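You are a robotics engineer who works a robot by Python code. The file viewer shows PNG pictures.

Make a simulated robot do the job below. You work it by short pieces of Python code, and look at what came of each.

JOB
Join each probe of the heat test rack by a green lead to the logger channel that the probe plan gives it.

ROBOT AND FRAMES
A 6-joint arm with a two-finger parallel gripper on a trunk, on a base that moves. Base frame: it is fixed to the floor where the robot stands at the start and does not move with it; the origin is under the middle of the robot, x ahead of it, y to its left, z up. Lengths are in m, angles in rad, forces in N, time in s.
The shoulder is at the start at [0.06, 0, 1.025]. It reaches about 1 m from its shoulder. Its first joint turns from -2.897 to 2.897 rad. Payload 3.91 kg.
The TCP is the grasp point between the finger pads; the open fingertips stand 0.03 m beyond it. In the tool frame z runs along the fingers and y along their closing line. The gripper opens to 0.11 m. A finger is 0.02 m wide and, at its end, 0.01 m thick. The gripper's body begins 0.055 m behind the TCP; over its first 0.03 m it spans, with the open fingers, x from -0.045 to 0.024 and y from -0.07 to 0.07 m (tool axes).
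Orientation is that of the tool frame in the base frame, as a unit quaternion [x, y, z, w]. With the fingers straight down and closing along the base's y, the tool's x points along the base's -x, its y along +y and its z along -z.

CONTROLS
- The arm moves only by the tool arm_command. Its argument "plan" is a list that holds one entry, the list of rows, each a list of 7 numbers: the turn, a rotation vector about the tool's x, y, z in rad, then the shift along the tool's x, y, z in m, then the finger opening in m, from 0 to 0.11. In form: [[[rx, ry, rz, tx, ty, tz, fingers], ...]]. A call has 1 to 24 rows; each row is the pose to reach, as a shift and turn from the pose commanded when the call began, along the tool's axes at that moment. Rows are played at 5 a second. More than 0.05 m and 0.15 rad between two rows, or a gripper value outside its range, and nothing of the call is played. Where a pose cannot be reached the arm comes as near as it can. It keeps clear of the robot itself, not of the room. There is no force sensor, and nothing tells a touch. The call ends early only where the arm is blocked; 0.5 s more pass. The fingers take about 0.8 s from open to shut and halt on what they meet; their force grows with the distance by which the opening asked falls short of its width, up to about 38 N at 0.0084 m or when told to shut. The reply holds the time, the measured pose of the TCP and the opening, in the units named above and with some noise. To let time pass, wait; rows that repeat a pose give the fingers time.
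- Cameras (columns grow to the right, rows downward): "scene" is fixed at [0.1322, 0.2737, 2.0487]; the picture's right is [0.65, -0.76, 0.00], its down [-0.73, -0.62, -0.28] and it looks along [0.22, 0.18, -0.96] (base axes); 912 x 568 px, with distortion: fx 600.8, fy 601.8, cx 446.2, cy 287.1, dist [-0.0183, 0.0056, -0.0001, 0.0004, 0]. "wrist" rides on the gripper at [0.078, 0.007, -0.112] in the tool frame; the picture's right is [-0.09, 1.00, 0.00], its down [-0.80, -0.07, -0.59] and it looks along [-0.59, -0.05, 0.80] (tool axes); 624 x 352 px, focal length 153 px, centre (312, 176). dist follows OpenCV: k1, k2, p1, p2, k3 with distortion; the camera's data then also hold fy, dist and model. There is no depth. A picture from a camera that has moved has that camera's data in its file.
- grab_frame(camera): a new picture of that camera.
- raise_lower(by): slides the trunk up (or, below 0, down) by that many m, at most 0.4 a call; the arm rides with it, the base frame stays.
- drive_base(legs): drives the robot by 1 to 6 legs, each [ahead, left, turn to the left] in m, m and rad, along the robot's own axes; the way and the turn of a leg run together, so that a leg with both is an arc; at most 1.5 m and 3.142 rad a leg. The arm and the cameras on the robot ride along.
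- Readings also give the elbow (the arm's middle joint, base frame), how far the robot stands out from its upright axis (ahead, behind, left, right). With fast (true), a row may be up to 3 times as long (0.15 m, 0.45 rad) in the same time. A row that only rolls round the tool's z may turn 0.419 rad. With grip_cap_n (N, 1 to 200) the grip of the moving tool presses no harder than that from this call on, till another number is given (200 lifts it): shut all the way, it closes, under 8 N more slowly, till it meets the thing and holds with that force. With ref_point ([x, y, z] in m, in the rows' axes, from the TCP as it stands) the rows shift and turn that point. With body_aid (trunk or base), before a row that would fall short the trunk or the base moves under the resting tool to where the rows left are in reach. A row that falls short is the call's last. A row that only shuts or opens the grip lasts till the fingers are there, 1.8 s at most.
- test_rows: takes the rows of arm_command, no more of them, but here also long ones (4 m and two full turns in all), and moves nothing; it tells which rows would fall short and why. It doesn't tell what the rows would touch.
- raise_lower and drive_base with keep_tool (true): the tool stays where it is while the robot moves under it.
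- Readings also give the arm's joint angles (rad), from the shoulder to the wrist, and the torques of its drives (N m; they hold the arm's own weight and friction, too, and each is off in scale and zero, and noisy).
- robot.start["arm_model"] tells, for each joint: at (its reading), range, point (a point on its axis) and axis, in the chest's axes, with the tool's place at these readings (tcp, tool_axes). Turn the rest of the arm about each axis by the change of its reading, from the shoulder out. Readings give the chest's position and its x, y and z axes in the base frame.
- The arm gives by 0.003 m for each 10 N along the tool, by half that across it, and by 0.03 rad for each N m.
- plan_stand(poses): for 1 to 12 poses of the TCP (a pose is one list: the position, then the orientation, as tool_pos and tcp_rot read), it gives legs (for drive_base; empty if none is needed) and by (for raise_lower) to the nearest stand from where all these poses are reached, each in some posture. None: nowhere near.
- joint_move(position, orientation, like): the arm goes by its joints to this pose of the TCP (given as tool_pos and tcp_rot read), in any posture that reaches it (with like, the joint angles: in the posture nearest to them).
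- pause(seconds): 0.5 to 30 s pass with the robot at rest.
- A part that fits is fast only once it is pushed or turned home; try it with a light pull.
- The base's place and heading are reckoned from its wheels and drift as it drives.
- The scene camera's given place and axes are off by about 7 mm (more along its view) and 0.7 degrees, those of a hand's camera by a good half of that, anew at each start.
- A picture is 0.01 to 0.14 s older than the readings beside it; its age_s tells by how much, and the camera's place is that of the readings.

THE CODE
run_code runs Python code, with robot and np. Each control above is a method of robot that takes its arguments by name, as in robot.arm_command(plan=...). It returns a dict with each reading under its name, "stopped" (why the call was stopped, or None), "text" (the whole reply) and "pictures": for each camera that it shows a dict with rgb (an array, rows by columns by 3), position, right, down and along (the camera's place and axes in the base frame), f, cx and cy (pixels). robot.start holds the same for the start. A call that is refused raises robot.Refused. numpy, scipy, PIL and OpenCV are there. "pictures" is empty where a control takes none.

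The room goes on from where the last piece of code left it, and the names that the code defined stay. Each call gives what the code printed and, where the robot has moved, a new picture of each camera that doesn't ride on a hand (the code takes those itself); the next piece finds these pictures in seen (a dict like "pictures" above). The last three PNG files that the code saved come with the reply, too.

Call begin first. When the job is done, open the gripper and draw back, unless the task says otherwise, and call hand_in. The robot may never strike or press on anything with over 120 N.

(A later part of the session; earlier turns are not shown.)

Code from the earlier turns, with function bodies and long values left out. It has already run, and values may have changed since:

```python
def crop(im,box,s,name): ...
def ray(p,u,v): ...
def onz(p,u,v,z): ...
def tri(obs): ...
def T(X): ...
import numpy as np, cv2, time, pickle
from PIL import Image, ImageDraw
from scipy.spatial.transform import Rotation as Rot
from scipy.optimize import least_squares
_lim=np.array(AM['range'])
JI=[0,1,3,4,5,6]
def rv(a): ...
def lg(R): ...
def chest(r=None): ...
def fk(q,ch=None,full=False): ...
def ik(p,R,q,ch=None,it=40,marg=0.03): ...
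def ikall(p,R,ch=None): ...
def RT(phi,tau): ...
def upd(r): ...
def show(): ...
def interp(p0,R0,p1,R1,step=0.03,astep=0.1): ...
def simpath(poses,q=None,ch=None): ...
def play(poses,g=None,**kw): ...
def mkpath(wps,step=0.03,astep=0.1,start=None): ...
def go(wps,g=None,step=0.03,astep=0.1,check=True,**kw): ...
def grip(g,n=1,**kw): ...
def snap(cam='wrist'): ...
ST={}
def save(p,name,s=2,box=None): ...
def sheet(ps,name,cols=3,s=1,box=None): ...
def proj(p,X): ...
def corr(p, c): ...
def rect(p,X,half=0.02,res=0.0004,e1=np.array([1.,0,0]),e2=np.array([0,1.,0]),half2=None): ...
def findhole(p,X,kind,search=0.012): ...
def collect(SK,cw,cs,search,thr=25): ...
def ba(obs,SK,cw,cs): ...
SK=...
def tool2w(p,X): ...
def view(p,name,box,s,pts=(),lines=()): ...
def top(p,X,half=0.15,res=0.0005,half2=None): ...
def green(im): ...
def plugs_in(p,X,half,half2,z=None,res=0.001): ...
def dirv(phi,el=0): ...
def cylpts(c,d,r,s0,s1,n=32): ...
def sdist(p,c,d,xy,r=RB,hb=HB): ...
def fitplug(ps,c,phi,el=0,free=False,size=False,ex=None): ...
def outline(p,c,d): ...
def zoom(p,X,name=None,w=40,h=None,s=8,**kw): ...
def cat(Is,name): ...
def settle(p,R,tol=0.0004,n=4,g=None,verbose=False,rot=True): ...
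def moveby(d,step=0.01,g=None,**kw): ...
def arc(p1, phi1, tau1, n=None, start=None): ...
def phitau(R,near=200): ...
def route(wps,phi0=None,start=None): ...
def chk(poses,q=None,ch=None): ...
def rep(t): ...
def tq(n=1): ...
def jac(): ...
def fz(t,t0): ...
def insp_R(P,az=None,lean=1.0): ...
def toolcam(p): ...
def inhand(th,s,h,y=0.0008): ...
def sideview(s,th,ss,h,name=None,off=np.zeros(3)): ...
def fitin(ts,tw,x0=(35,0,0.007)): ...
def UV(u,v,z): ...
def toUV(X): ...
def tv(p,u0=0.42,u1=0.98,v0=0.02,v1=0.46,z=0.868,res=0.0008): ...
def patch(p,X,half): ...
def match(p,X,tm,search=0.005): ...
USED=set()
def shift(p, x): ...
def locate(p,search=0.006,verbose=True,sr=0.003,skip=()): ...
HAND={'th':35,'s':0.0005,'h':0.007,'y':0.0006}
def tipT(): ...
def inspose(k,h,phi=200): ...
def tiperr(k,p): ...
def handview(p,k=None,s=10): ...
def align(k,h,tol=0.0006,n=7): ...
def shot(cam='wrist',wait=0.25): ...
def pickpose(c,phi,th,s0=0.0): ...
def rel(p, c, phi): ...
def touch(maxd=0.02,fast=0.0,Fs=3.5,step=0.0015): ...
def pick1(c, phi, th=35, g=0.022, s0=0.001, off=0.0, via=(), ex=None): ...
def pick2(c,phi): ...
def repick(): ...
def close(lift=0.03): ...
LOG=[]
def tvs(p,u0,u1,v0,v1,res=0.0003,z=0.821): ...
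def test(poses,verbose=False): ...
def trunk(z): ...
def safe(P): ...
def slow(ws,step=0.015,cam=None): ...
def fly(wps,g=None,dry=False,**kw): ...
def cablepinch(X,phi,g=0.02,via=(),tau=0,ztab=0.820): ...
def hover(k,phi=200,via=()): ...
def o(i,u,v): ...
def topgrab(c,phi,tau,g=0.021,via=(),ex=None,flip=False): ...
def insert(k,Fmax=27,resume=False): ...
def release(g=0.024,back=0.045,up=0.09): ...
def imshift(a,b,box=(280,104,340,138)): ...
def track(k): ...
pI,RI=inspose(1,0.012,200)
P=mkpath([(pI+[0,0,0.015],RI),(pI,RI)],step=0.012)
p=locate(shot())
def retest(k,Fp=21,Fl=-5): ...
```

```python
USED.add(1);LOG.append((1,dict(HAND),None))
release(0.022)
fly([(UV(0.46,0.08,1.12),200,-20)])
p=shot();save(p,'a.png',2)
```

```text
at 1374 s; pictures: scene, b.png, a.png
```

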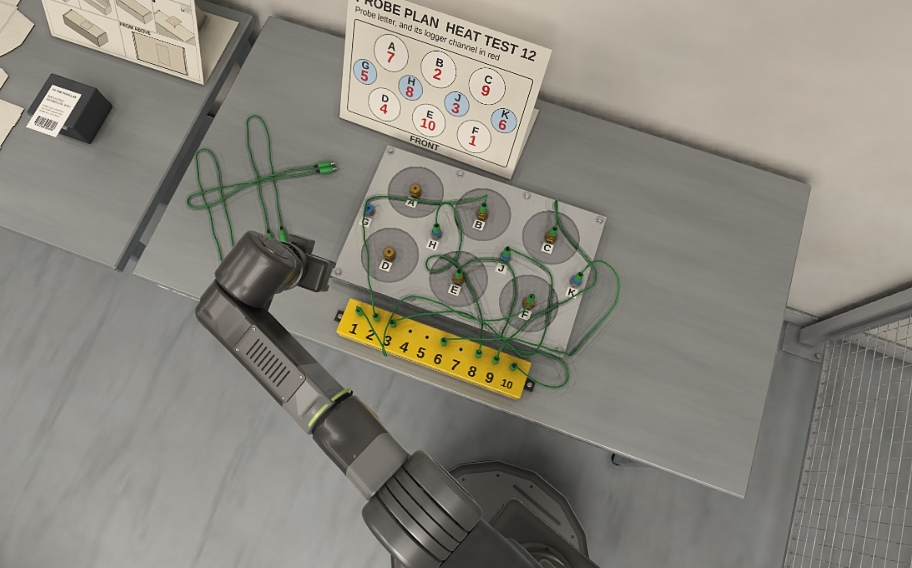

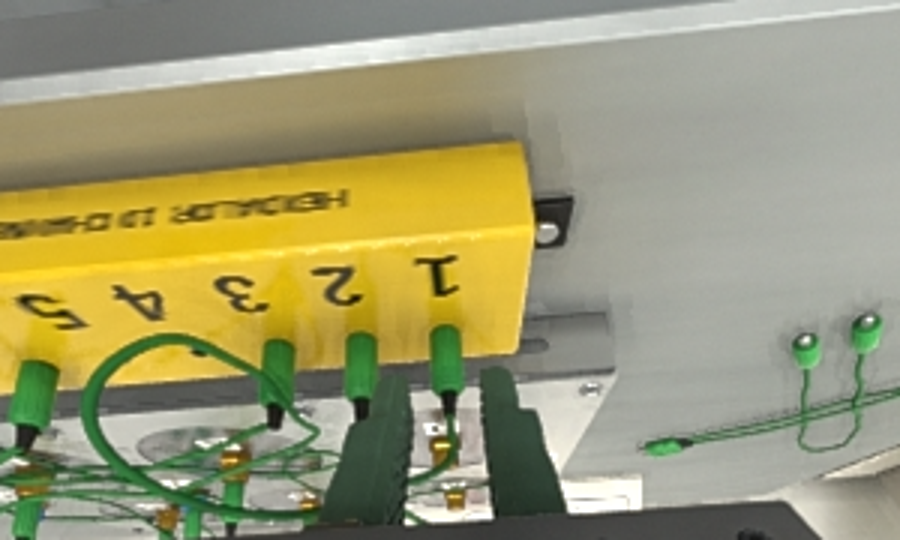

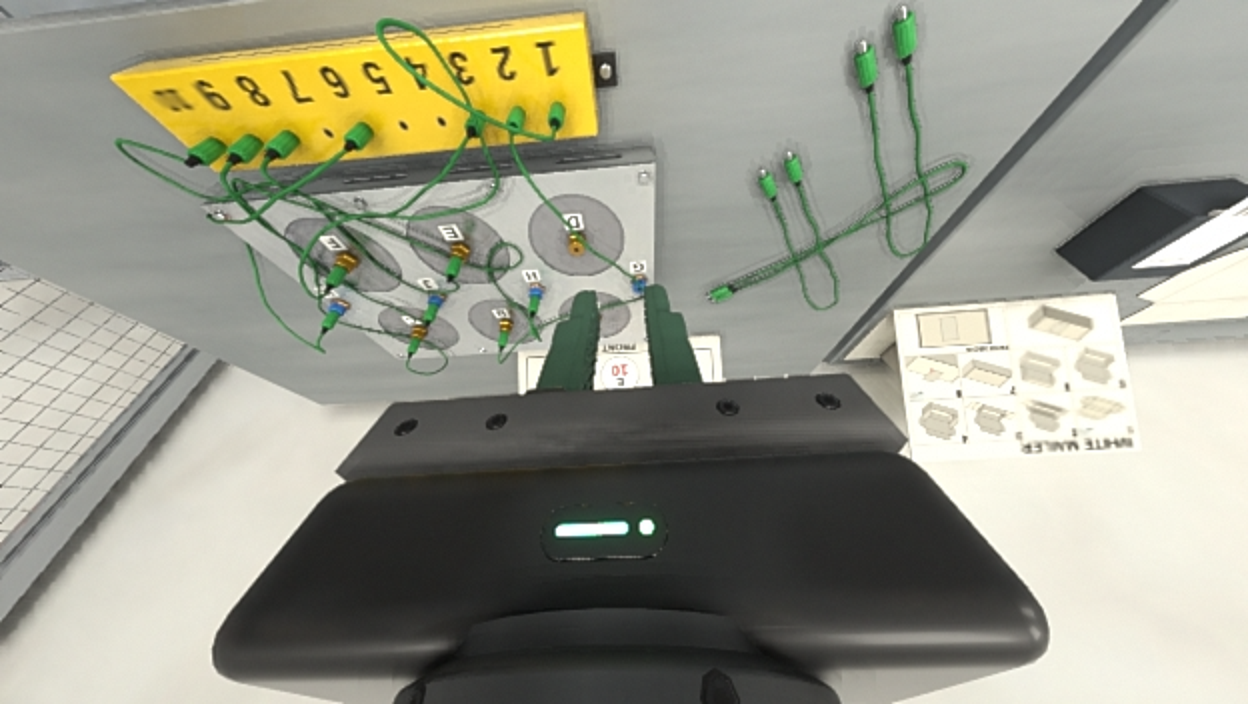

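```python
fly([(UV(0.70,0.12,1.15),200,-15)])
s=shot('scene')
def onz(p,px,z):
    f=lambda x:proj(p,np.r_[x,z])-np.array(px);return np.r_[least_squares(f,[0.3,0.5]).x,z]
for px in [(270,332),(234,319),(617,460),(120,270),(133,272)]:
    print(px,toUV(onz(s,px,0.03)),toUV(onz(s,px,0.819)))
pl=plugs_in(s,UV(0.22,0.25,0),0.17,0.25)
for c,f,a in pl: print(c,toUV(c),f,a)
print({k:v for k,v in ST['r'].items() if k not in('text','pictures')})
print(_lim)
zoom(s,UV(0.17,0.25,0.82),'a.png',110,110,5)
```

```text
(270, 332) [0.0588 0.0587 0.03  ] [ 0.3375 -0.0166  0.819 ]
(234, 319) [-0.0773  0.0577  0.03  ] [ 0.2546 -0.0172  0.819 ]
(617, 460) [1.2886 0.0575 0.03  ] [ 1.0858 -0.0173  0.819 ]
(120, 270) [-0.5357  0.0797  0.03  ] [-0.0243 -0.0038  0.819 ]
(133, 272) [-0.4884  0.089   0.03  ] [0.0044 0.0018 0.819 ]
[0.4511 0.885  0.826 ] [0.298  0.3684 0.826 ] -71.42291597033014 804.0
[0.2721 0.8445 0.826 ] [0.2766 0.1862 0.826 ] -123.84191927036181 365.0
[0.2484 0.8613 0.826 ] [0.2529 0.1693 0.826 ] -123.142592766485 344.0
[0.1543 0.8628 0.826 ] [0.2201 0.0812 0.826 ] -120.57871442834454 361.0
[0.1292 0.8777 0.826 ] [0.1977 0.0624 0.826 ] -117.60331431158423 346.00000000000006
{'stopped': None, 'time_s': 1376.6, 'tool_pos': [0.3507, 0.4228, 1.1493], 'tcp_rot': [-0.173, 0.976, 0.025, 0.129], 'width': 0.0223, 'joint angles': [-1.166, 0.372, 0.0, 1.302, -0.195, 1.286, 0.853], 'joint torques': [-0.91, -19.74, -0.08, -11.39, -1.31, -0.07, 0.04], 'elbow': [0.1035, 0.1014, 1.4191], "joints allow a turn about the tool's z of": [2.094, -3.84], 'trunk travel left (down, up)': [-0.416, 0.124], 'robot x, y, heading': [-0.0015, -0.0011, 0.011], 'stands out': [0.383, 0.28, 0.477, 0.28], 'chest position': [0.0006, 0.0018, 1.0022], 'chest axes': [[1.0, 0.0001, -0.0001], [-0.0001, 1.0, -0.0012],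 [0.0001, 0.0012, 1.0]]}
[[-2.8623  2.8623]
 [-1.4661  2.0595]
 [ 0.      0.    ]
 [ 0.0349  2.6529]
 [-2.8623  2.8623]
 [-2.0071  2.0071]
 [-3.002   3.002 ]]
at 1377 s; pictures: scene, a.png
```

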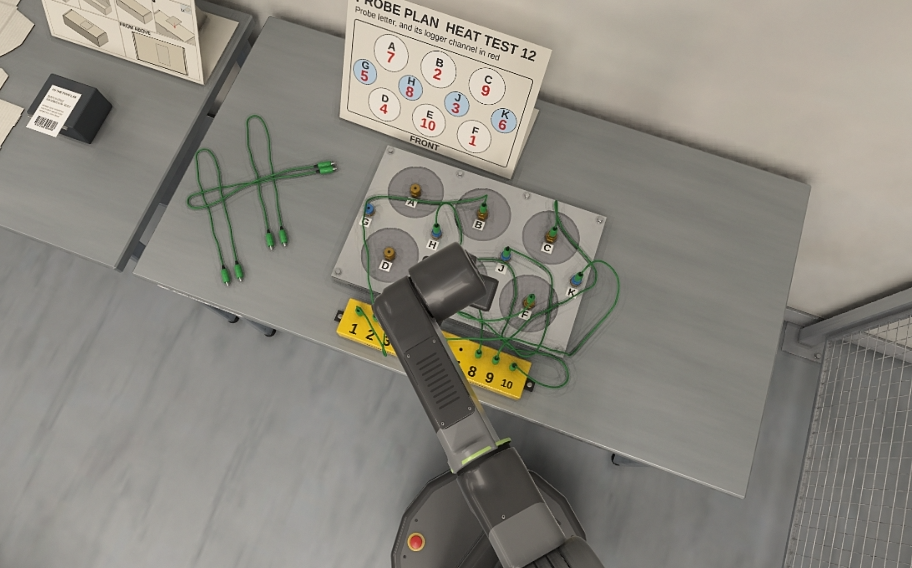

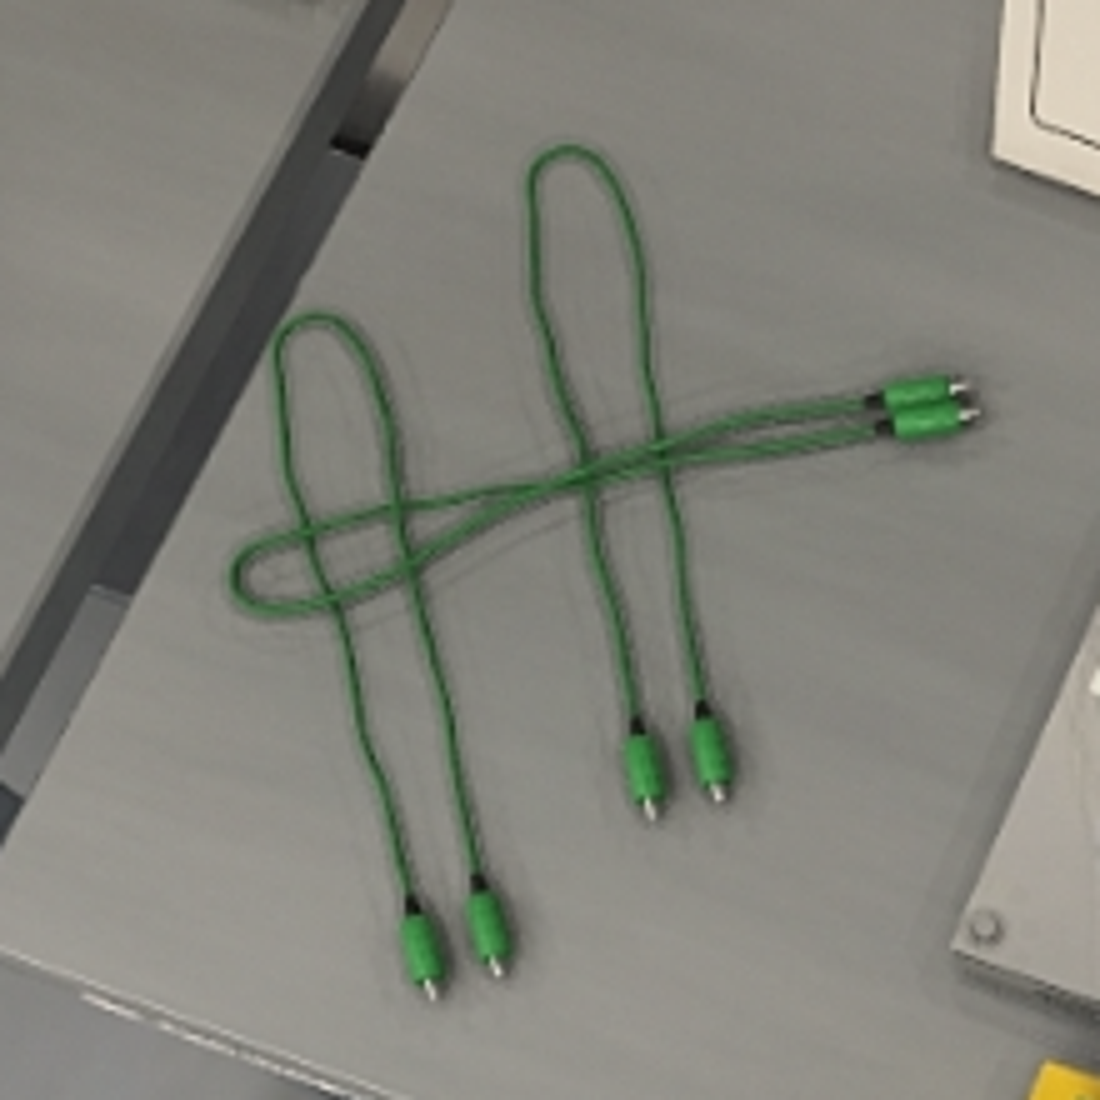

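```python
HAND.update(th=37)
tests={'L1':pickpose(UV(0.298,0.368,0.826),318,37),'L2':pickpose(UV(0.277,0.186,0.826),236,37),'L3':pickpose(UV(0.22,0.081,0.826),240,37),
'stg':pickpose(UV(0.13,0.2,0.826),109,37),'hi':(UV(0.2,0.25,1.47),RT(200,-12))}
for k in ('A','D','G',4,7): tests[k]=inspose(k,0,200)
for bu,bv in [(0.25,-0.38),(0.4,-0.38),(0.5,-0.38)]:
    print('---',bu,bv)
    for n,(pp,RR) in tests.items():
        o=[]
        for z in ((1.12,) if n=='hi' else (0.93,1.05)):
            ch=(UV(bu,bv,z),np.eye(3))
            qs=[q for q in ikall(pp,RR,ch) if q[5]>0 and abs(q[4])<2]
            o.append([q[JI].round(2).tolist() for q in qs[:1]])
        print(n,o)
```

```text
--- 0.25 -0.38
L1 [[[-0.59, 1.02, 1.26, -1.17, 1.0, -1.05]], [[-0.58, 1.22, 1.25, -1.3, 0.93, -0.84]]]
L2 [[[-0.58, 1.1, 0.98, -0.33, 1.93, -0.37]], [[-0.58, 1.29, 0.96, -0.32, 1.77, -0.31]]]
L3 [[[-0.75, 0.93, 1.35, -0.24, 1.76, -0.23]], [[-0.75, 1.15, 1.33, -0.24, 1.57, -0.18]]]
stg [[[-0.32, 0.83, 1.34, 1.01, 1.23, 1.07]], [[-0.32, 1.07, 1.31, 1.08, 1.13, 0.87]]]
hi [[]]
A [[[-0.01, 0.82, 1.06, 0.32, 0.67, -0.53]], [[-0.01, 0.97, 1.12, 0.45, 0.48, -0.69]]]
D [[[0.1, 0.55, 1.49, 0.51, 0.56, -0.81]], [[0.13, 0.76, 1.52, 0.83, 0.38, -1.19]]]
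G [[[-0.11, 0.62, 1.41, 0.3, 0.5, -0.46]], [[-0.1, 0.82, 1.45, 0.56, 0.29, -0.74]]]
4 [[[0.48, 0.51, 1.58, 0.74, 0.72, -1.32]], [[0.51, 0.75, 1.61, 1.02, 0.56, -1.69]]]
7 [[[0.62, 0.68, 1.31, 0.7, 0.88, -1.35]], [[0.63, 0.87, 1.35, 0.86, 0.72, -1.59]]]
--- 0.4 -0.38
L1 [[[-0.83, 1.12, 1.04, -1.02, 1.22, -1.09]], [[-0.82, 1.31, 1.03, -1.08, 1.13, -0.92]]]
L2 [[], [[-0.8, 1.37, 0.74, -0.16, 1.94, -0.17]]]
L3 [[[-0.97, 1.03, 1.09, -0.06, 1.94, -0.07]], [[-0.97, 1.23, 1.07, -0.06, 1.76, -0.06]]]
stg [[[-0.6, 0.84, 1.3, 1.1, 1.04, 1.22]], [[-0.59, 1.07, 1.28, 1.21, 0.97, 0.99]]]
hi [[]]
A [[[-0.27, 0.73, 1.26, 0.09, 0.51, -0.14]], [[-0.27, 0.91, 1.32, 0.17, 0.27, -0.23]]]
D [[[-0.25, 0.45, 1.72, 0.18, 0.34, -0.25]], [[-0.21, 0.69, 1.72, 0.71, 0.13, -0.81]]]
G [[[-0.42, 0.57, 1.58, -0.13, 0.35, 0.18]], []]
4 [[[0.16, 0.32, 1.88, 0.72, 0.46, -1.08]], [[0.28, 0.63, 1.9, 1.39, 0.37, -1.9]]]
7 [[[0.41, 0.46, 1.67, 0.75, 0.65, -1.28]], [[0.45, 0.71, 1.7, 1.1, 0.51, -1.74]]]
--- 0.5 -0.38
L1 [[[-0.95, 1.23, 0.79, -0.94, 1.39, -1.14]], [[-0.95, 1.41, 0.77, -0.97, 1.3, -1.01]]]
L2 [[], []]
L3 [[], [[-1.09, 1.32, 0.81, 0.04, 1.93, 0.04]]]
stg [[[-0.77, 0.89, 1.2, 1.12, 0.94, 1.35]], [[-0.75, 1.11, 1.18, 1.25, 0.88, 1.12]]]
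hi [[]]
A [[[-0.46, 0.72, 1.33, -0.14, 0.46, 0.22]], [[-0.45, 0.9, 1.44, -0.36, 0.17, 0.44]]]
D [[[-0.49, 0.44, 1.84, -0.37, 0.24, 0.48]], []]
G [[[-0.62, 0.59, 1.61, -0.49, 0.35, 0.68]], []]
4 [[[-0.19, 0.23, 2.05, 0.41, 0.24, -0.52]], [[0.09, 0.59, 2.03, 1.86, 0.27, -2.23]]]
7 [[[0.18, 0.33, 1.87, 0.72, 0.48, -1.11]], [[0.29, 0.63, 1.88, 1.37, 0.38, -1.89]]]
at 1377 s; pictures: none, as the robot has not moved
```

```python
import dis
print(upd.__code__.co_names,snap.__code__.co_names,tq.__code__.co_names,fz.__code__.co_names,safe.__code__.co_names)
DR={'R':np.eye(3),'t':np.zeros(3)}
if '_upd0' not in globals(): _upd0=upd;_snap0=snap
def upd(r):
    if 'tool_pos' in r and not r.get('_w'):
        R,t=DR['R'],DR['t'];r['_w']=1
        for k in ('tool_pos','elbow','chest position'): r[k]=list(R@np.array(r[k])+t)
        r['tcp_rot']=list(Rot.from_matrix(R@Rot.from_quat(r['tcp_rot']).as_matrix()).as_quat())
        r['chest axes']=[list(R@np.array(a)) for a in r['chest axes']]
    return _upd0(r)
def snap(cam='wrist'):
    p=_snap0(cam)
    if cam=='wrist':
        R,t=DR['R'],DR['t'];p['position']=R@np.array(p['position'])+t
        for k in ('right','down','along'): p[k]=R@np.array(p[k])
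    return p
def adddrift(R,t):
    # true = R @ believed + t
    DR['R'],DR['t']=R@DR['R'],R@DR['t']+t
    ST['pc'],ST['Rc']=R@ST['pc']+t,R@ST['Rc'];upd(robot.pause(seconds=0.5))
def drive(d):
    h=chest()[1];l=h.T@np.array(d)
    r=upd(robot.drive_base(legs=[[float(l[0]),float(l[1]),0.0]]));ST['pc'],ST['Rc']=ST['p'].copy(),ST['R'].copy();print(r['text'][:500])
fly([(UV(1.05,0.12,1.15),200,-20)])
print(ST['q'][JI]);print(tq(1))
```

```text
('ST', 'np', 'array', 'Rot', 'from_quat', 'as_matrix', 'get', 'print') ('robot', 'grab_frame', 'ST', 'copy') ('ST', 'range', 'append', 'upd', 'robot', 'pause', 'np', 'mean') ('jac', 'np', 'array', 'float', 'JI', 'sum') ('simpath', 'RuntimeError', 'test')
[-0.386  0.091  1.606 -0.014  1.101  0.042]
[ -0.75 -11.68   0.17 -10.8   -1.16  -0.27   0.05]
at 1380 s; pictures: scene
```

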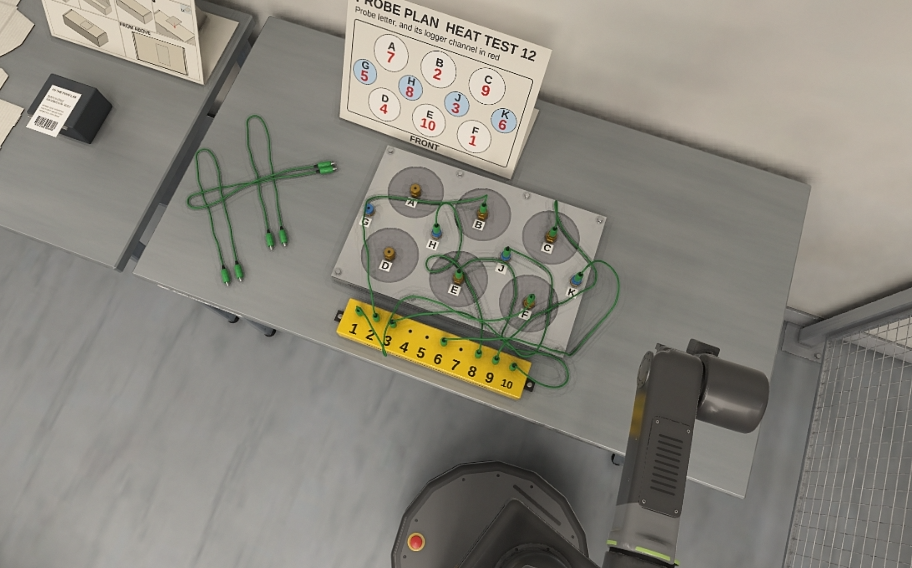

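```python
s0=shot('scene')
drive(UV(0.93,-0.40,0)-UV(0.982,-0.352,0))
c=chest()[0];drive(UV(0.24,-0.385,c[2])-c)
print(toUV(chest()[0]),chest()[1],toUV(ST['p']))
p=shot();save(p,'a.png',2)
```

```text
time_s: 1381.4
tool_pos: [0.4019, 0.1258, 1.1489]
tcp_rot: [-0.17, 0.97, 0.029, 0.171]
width: 0.0223
joint angles: [-0.384, 0.089, 0.0, 1.607, -0.012, 1.096, 0.042]
joint torques: [-1.16, -10.82, -0.09, -11.11, -1.09, -0.24, -0.04]
elbow: [-0.0134, 0.0293, 1.437]
trunk travel left (down, up): [-0.418, 0.122]
robot x, y, heading: [-0.0651, 0.0356, 0.0]
stands out: [0.491, 0.28, 0.28, 0.28]
chest position: [-0.0623, 0.0335, 1.0019]
chest axes: [[1.0, 0.0, -0.0001], [0.0, 1.0, -0.0003], [0.0001, 0.
time_s: 1385.3
tool_pos: [0.181, 0.7835, 1.1486]
tcp_rot: [-0.167, 0.971, 0.03, 0.17]
width: 0.0223
joint angles: [-0.384, 0.089, 0.0, 1.607, -0.012, 1.096, 0.042]
joint torques: [0.21, -10.23, 0.21, -11.76, -0.96, -0.19, -0.06]
elbow: [-0.2337, 0.6915, 1.4395]
trunk travel left (down, up): [-0.418, 0.122]
robot x, y, heading: [-0.282, 0.6917, -0.0]
stands out: [0.492, 0.28, 0.28, 0.28]
chest position: [-0.2844, 0.6935, 1.0019]
chest axes: [[1.0, -0.0046, -0.0003], [0.0046, 1.0, 0.0], [0.0003, 0
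[ 0.2338 -0.3889  1.0019] [[ 1.      0.0046  0.0003]
 [-0.0046  1.     -0.    ]
 [-0.0003 -0.      1.    ]] [0.3038 0.0799 1.1486]
at 1385 s; pictures: scene, a.png
```

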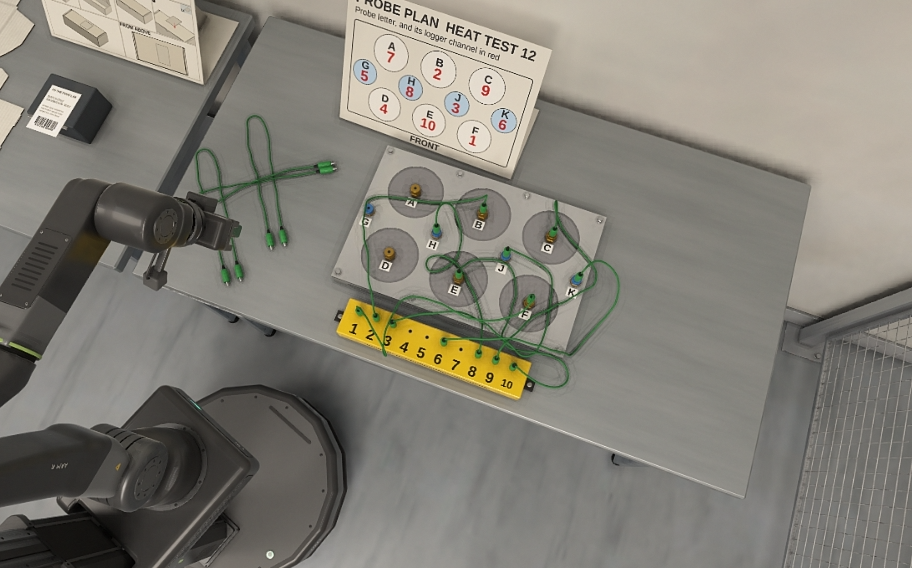

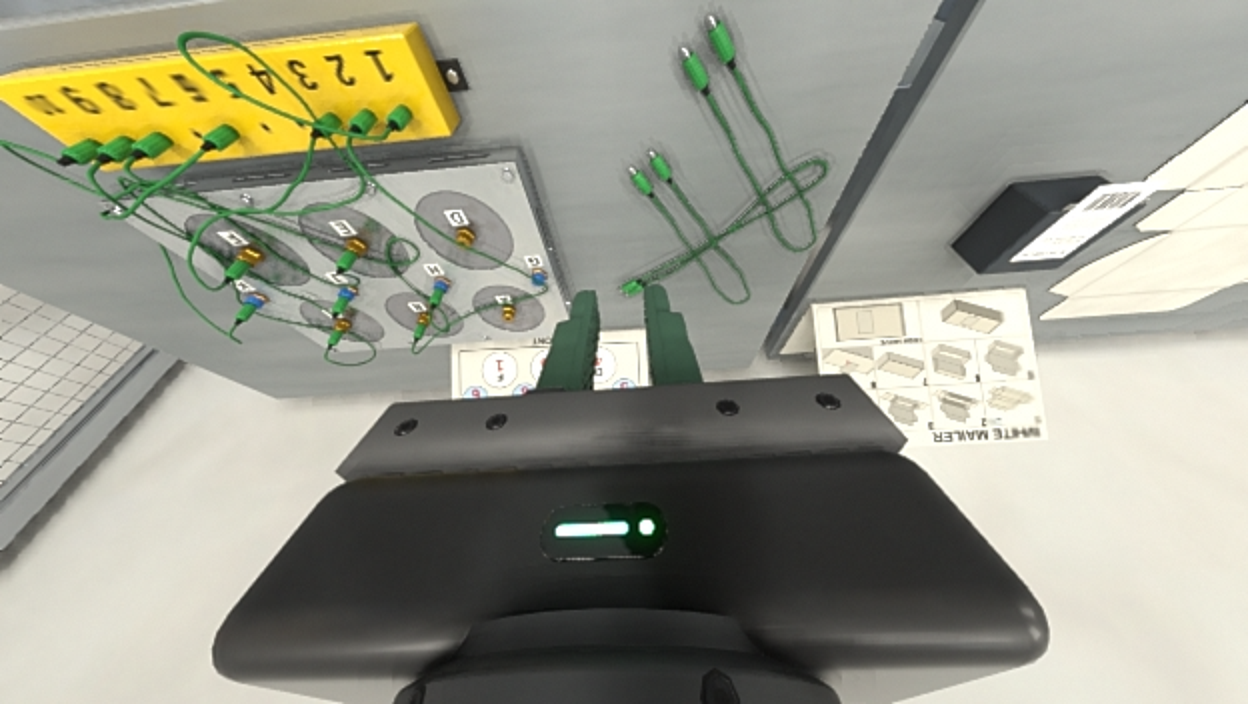

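```python
V=[]
for w in [(0.52,0.10,1.08,200,-20),(0.66,0.14,1.08,200,-20),(0.50,0.24,1.05,200,-20)]:
    fly([(UV(*w[:3]),*w[3:])]);r=shot();p=locate(r,search=0.02,sr=0.02);V.append((r,p))
save(V[0][0],'a.png',2)
```

```text
loc n=15/15 med=0.07 corr(mm) [ 2.3 -1.3  0.4] rot [-1.5 -0.8  3.7] sd [0.53 0.24 0.41]
  loc n=7/7 med=0.03 corr(mm) [ 2.5 -1.2  0.7] rot [-0.6 -3.2  3.4] sd [0.6  0.63 0.44]
  loc n=7/7 med=0.03 corr(mm) [ 2.1 -0.5  1.6] rot [ 0.  -0.6  2.5] sd [0.34 0.25 0.58]
at 1393 s; pictures: scene, a.png
```

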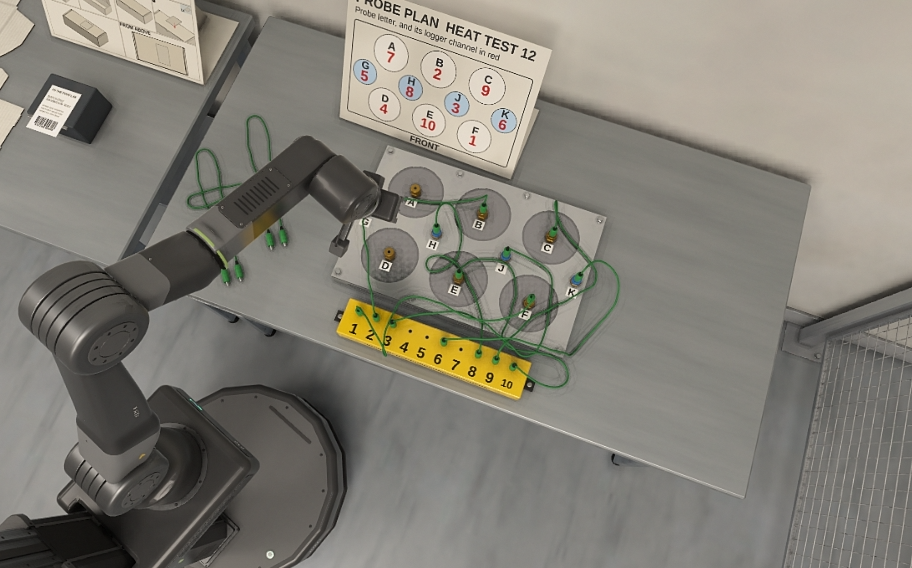

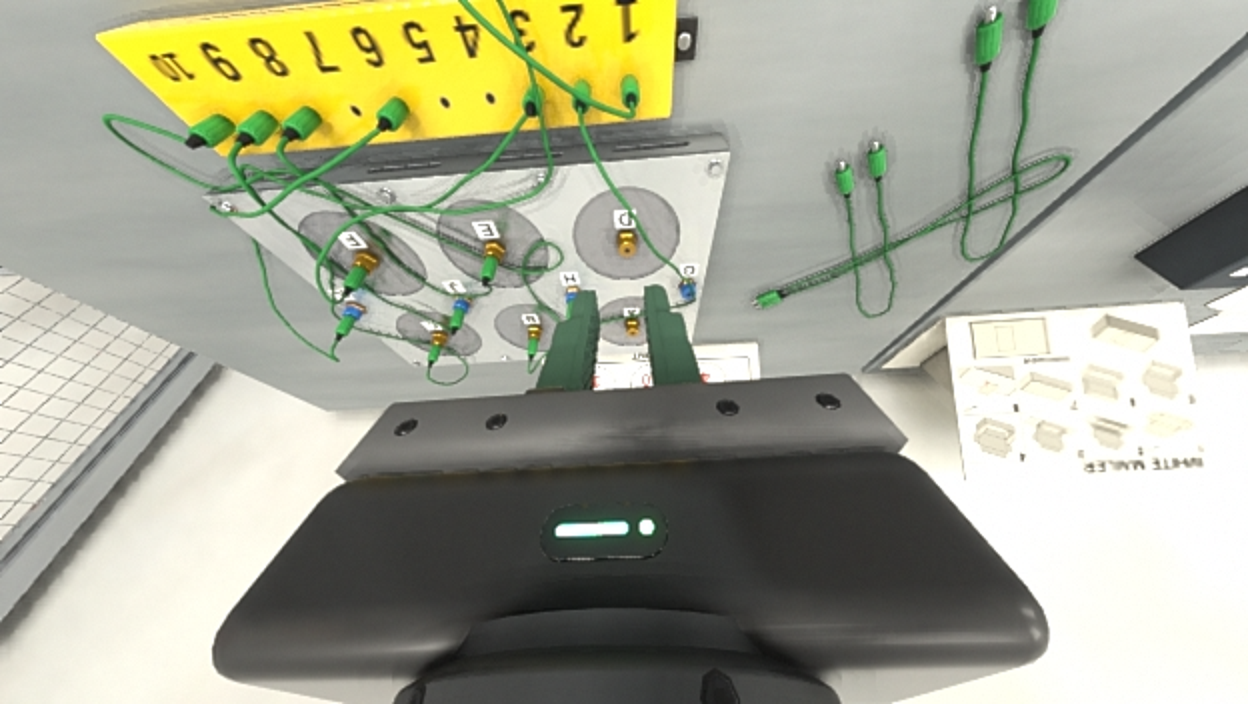

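```python
Rz=rv(np.array([0,0,0.0032]));X0=np.mean([r['tp'] for r,p in V],0);dX=np.mean([p['tp']-r['tp'] for r,p in V],0)
adddrift(Rz,X0+dX-Rz@X0)
fly([(UV(0.44,0.27,0.99),180,-25)],g=0.05);pG=locate(shot());IG=zoom(pG,SK['G'],None,60,45,6)
fly([(UV(0.30,0.36,1.0),200,0)]);pa=shot()
fly([(UV(0.20,0.32,1.02),260,10)]);pb=shot()
cat([IG],'b.png');save(pb,'c.png',2)
s=shot('scene');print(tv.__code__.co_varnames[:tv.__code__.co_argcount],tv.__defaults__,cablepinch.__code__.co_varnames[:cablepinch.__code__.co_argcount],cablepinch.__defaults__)
save(pa,'a.png',2)
```

```text
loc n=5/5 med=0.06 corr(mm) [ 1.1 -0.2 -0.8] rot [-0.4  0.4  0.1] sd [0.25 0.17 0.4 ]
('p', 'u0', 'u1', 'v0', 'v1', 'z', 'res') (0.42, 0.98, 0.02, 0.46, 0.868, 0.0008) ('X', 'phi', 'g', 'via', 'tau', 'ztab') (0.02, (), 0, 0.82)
at 1399 s; pictures: scene, b.png, c.png, a.png
```

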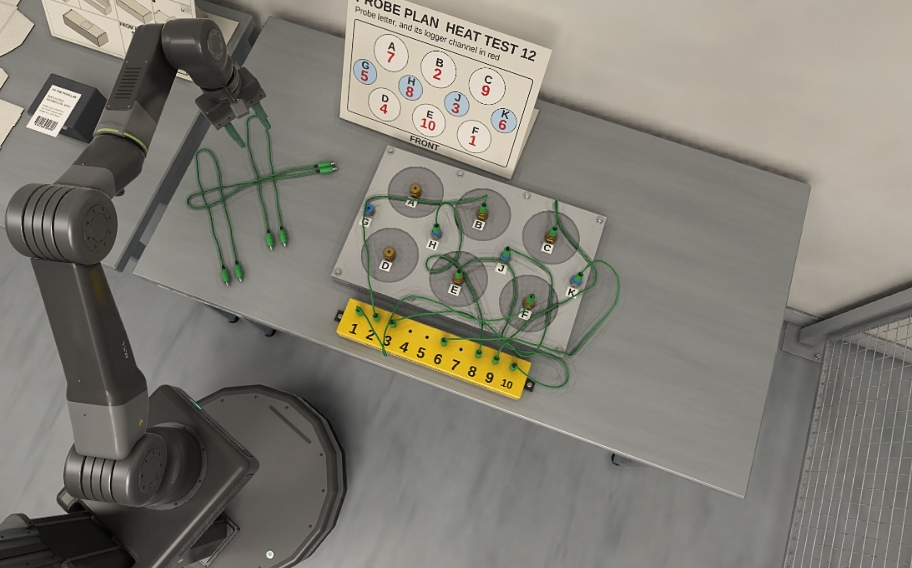

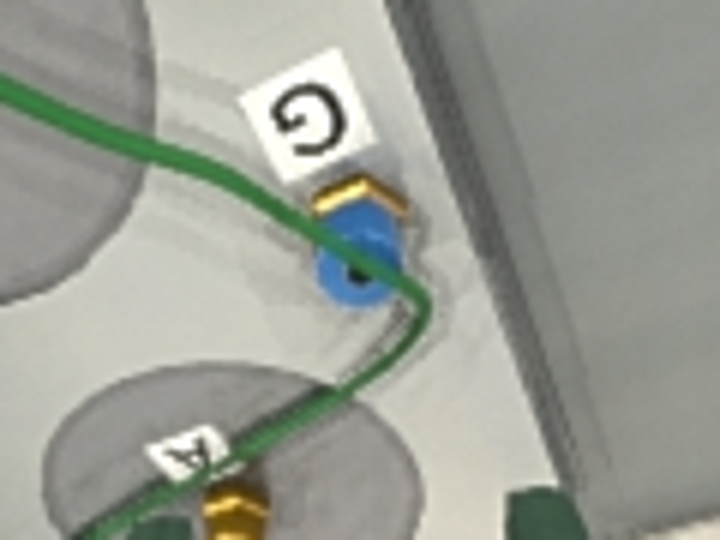

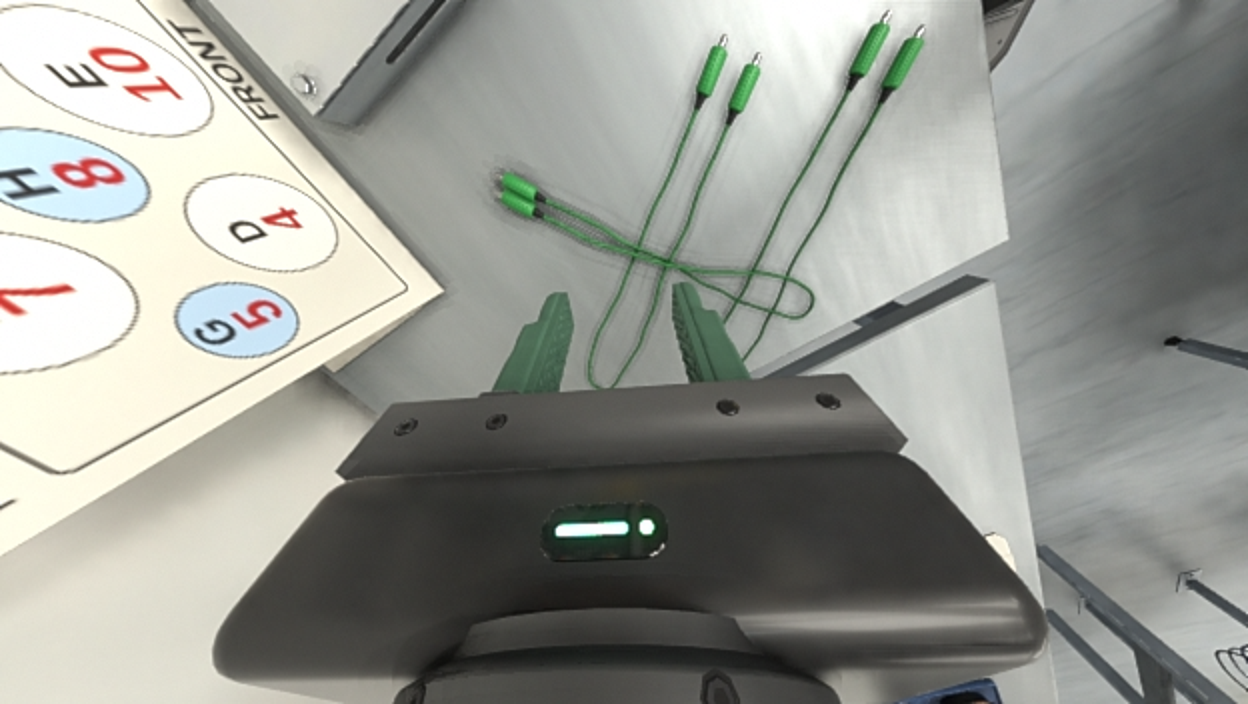

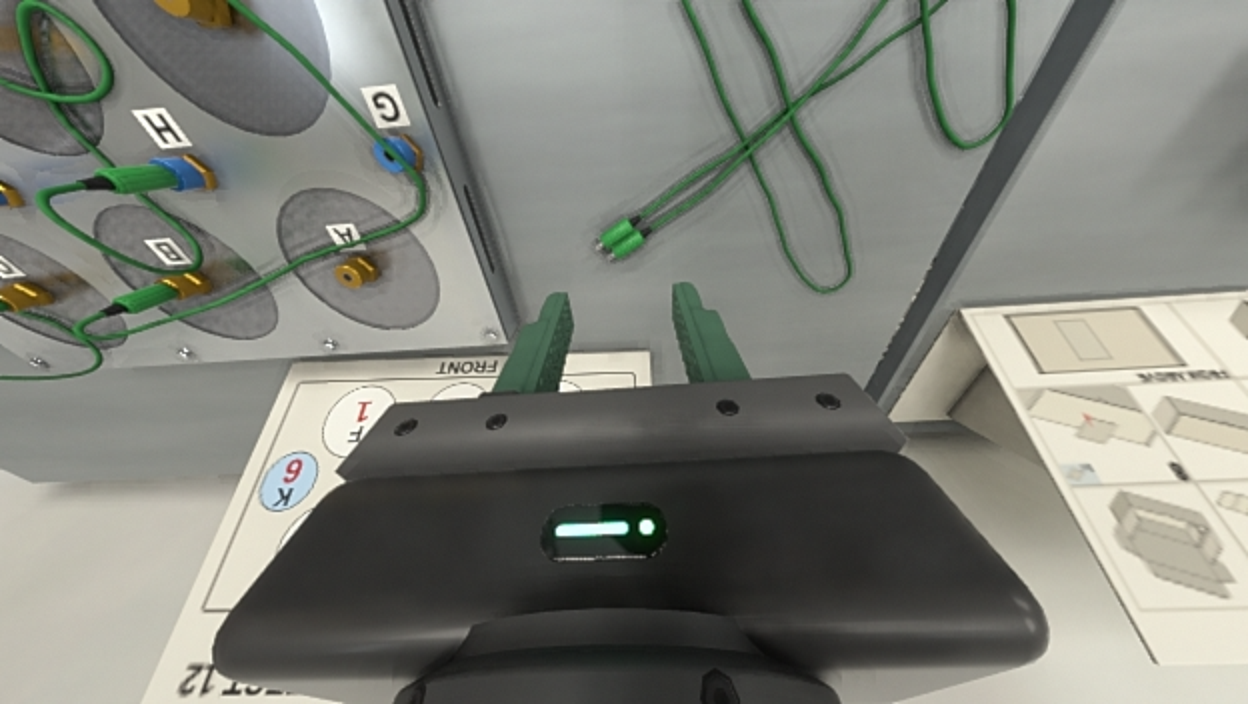

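```python
cA,fA,_,e=fitplug([pa,pb],UV(0.2945,0.3745,0.826),318,ex=(UV(0.3015,0.362,0.826),318));print(toUV(cA),fA,e)
cB,fB,_,e=fitplug([pa,pb],UV(0.3015,0.362,0.826),318,ex=(cA,fA));print(toUV(cB),fB,e)
cm=(cA+cB)/2;f1=(fA+fB)/2
X=cm-0.045*dirv(f1);pk,Rk=pickpose(X,f1,45)
fly([(UV(0.20,0.32,1.0),300,25),(pk+[0,0,0.04],f1,45)],g=0.06)
p=shot();I=tv(p,0.16,0.36,0.28,0.42,0.8215,0.0002);print(type(I));save(p,'b.png',2)
(I if hasattr(I,'save') else Image.fromarray(I)).save('a.png')
```

```text
[0.2955 0.374  0.826 ] 317.1272192813815 0.06846199081872936
[0.3048 0.3634 0.826 ] 319.2153074683861 0.06320637127882611
<class 'numpy.ndarray'>
at 1403 s; pictures: scene, b.png, a.png
```

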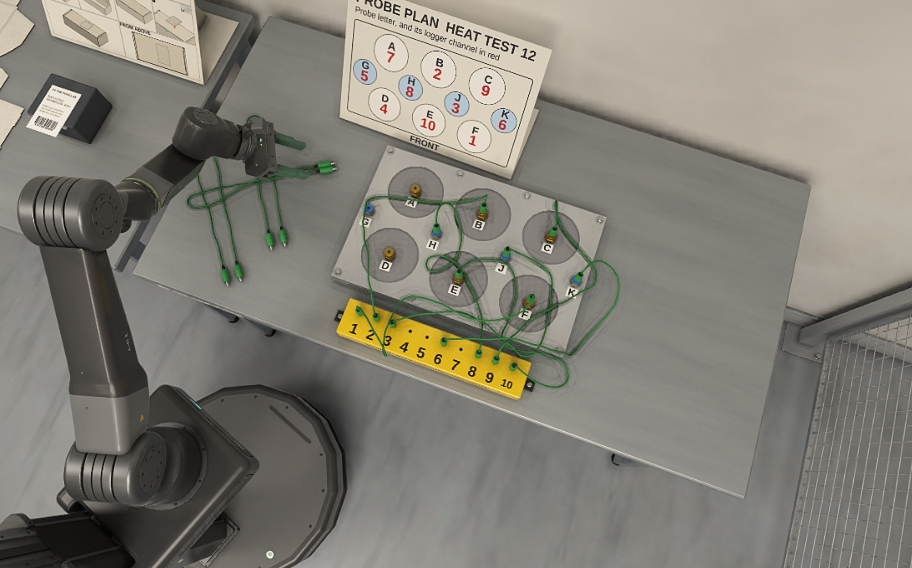

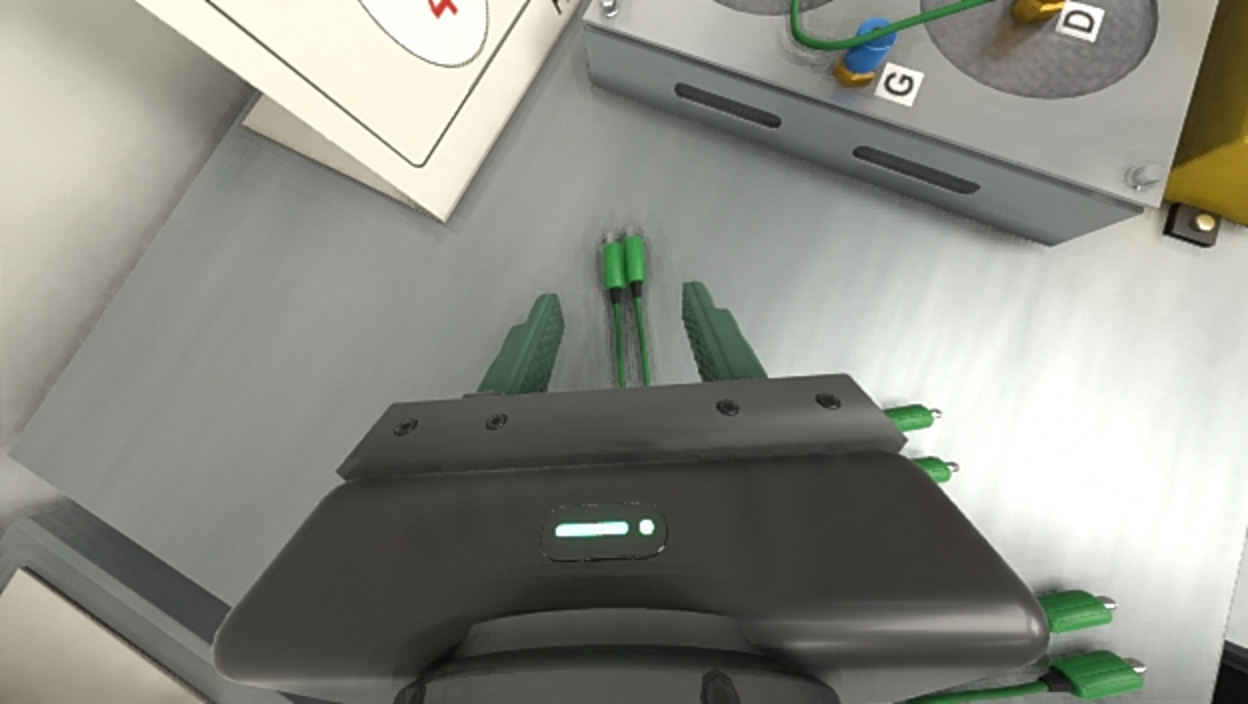

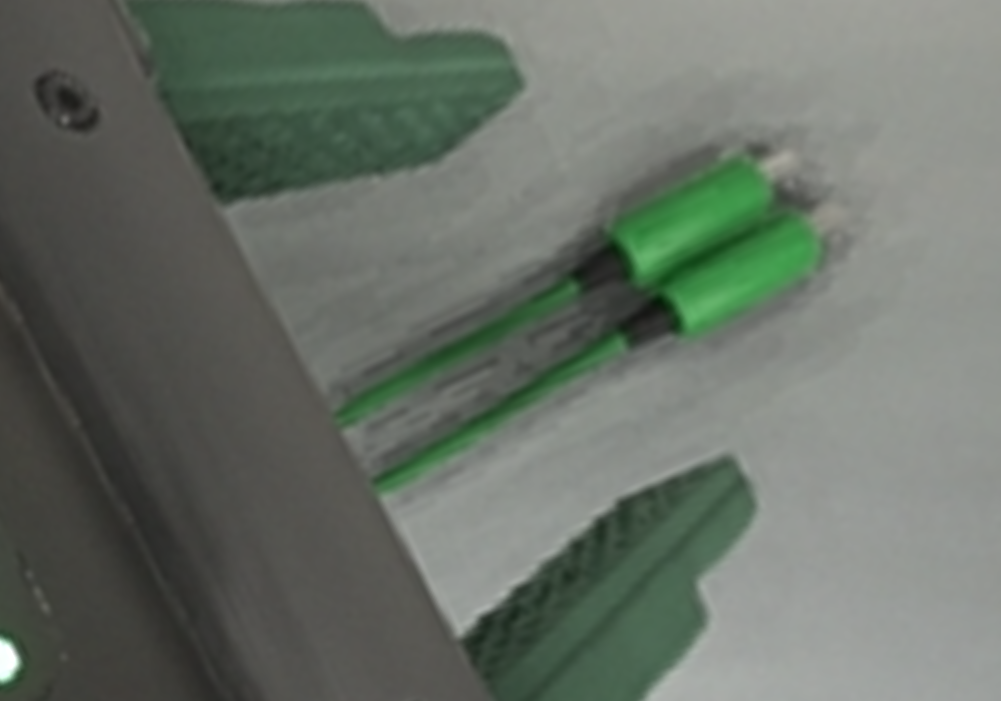

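```python
lf=dirv(f1+90);Xg=X-0.0007*lf
pk,Rk=pickpose(Xg-0.02*lf,f1,45)
go([(pk+[0,0,0.02],Rk)],g=0.03);grip(0.03,3)
p=shot();d=pk-p['tp'];d[2]=0;print(d*1000);moveby(d+[0,0,-0.008],step=0.004)
p0=shot()
touch(0.016);p1=shot()
cat([view(p0,None,(262,90,362,200),4),view(p1,None,(262,90,362,200),4)],'a.png')
```

```text
[ 0.9356 -1.7547  0.    ]
  touch [0.6, 0.3, 0.4, 0.5, 2.8, 6.5] c1z 0.8229
at 1411 s; pictures: scene, a.png
```

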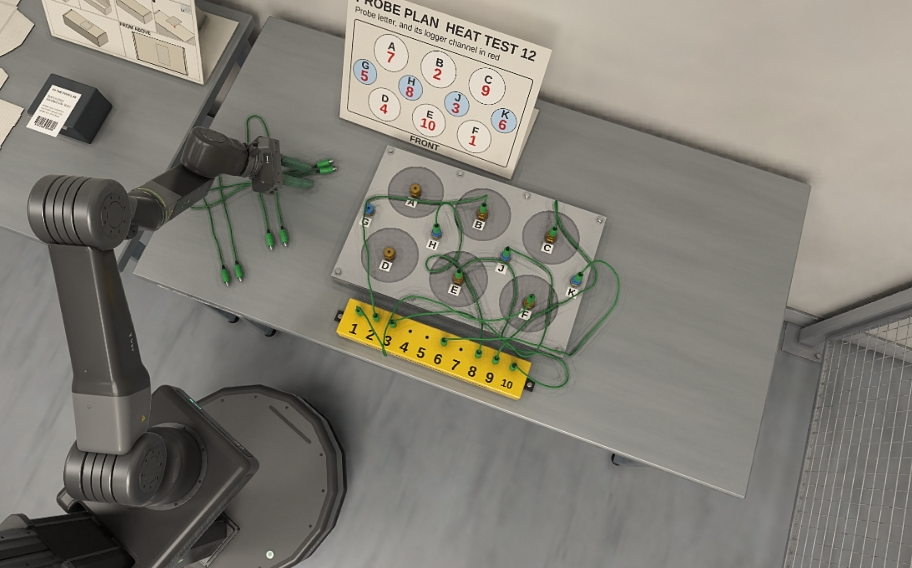

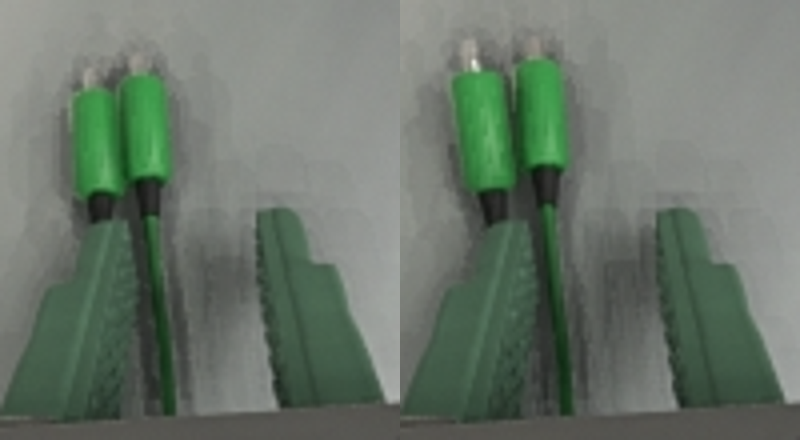

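```python
moveby([0,0,0.005],step=0.004);moveby(-0.005*lf,step=0.004);p0=shot()
touch(0.014);p1=shot()
cat([view(p0,None,(262,90,362,200),4),view(p1,None,(262,90,362,200),4)],'a.png')
```

```text
touch [0.1, 0.1, 0.0, 0.3, 2.3, 7.4] c1z 0.8207
at 1417 s; pictures: scene, a.png
```

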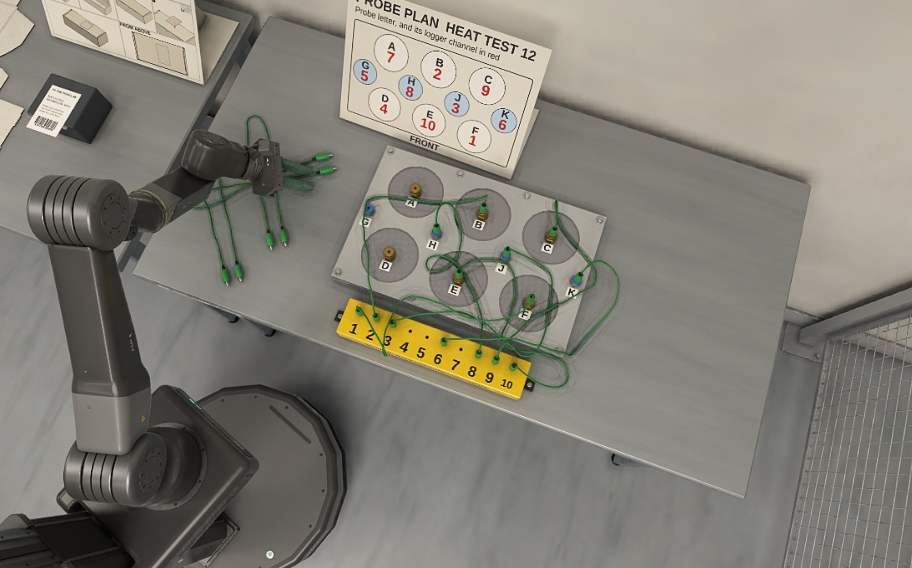

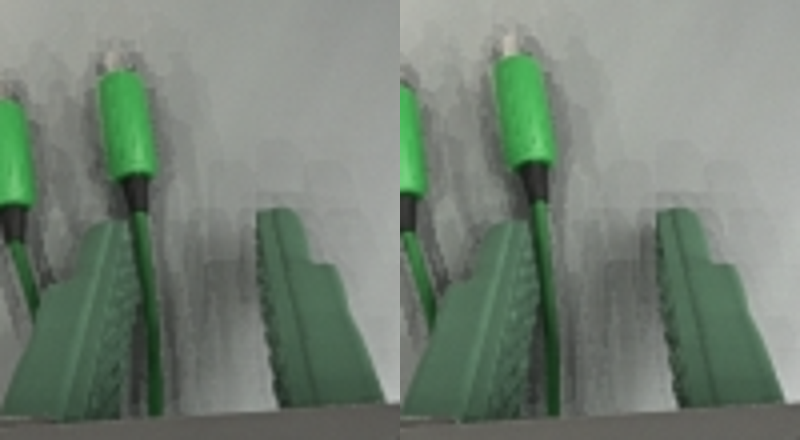

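```python
moveby([0,0,0.0015],step=0.004);moveby(-0.025*lf,step=0.005);moveby(0.006*lf,step=0.005);moveby([0,0,0.05],step=0.015)
p=shot();save(p,'a.png',2);pl=plugs_in(p,UV(0.30,0.36,0),0.08,0.09)
for c,f,a in pl: print(c,toUV(c),f,a)
```

```text
[0.4741 0.9126 0.826 ] [0.2796 0.3993 0.826 ] -37.33530537529628 413.00000000000006
[0.4259 0.8534 0.826 ] [0.3194 0.3342 0.826 ] -35.65601047846112 391.0
at 1421 s; pictures: scene, a.png
```

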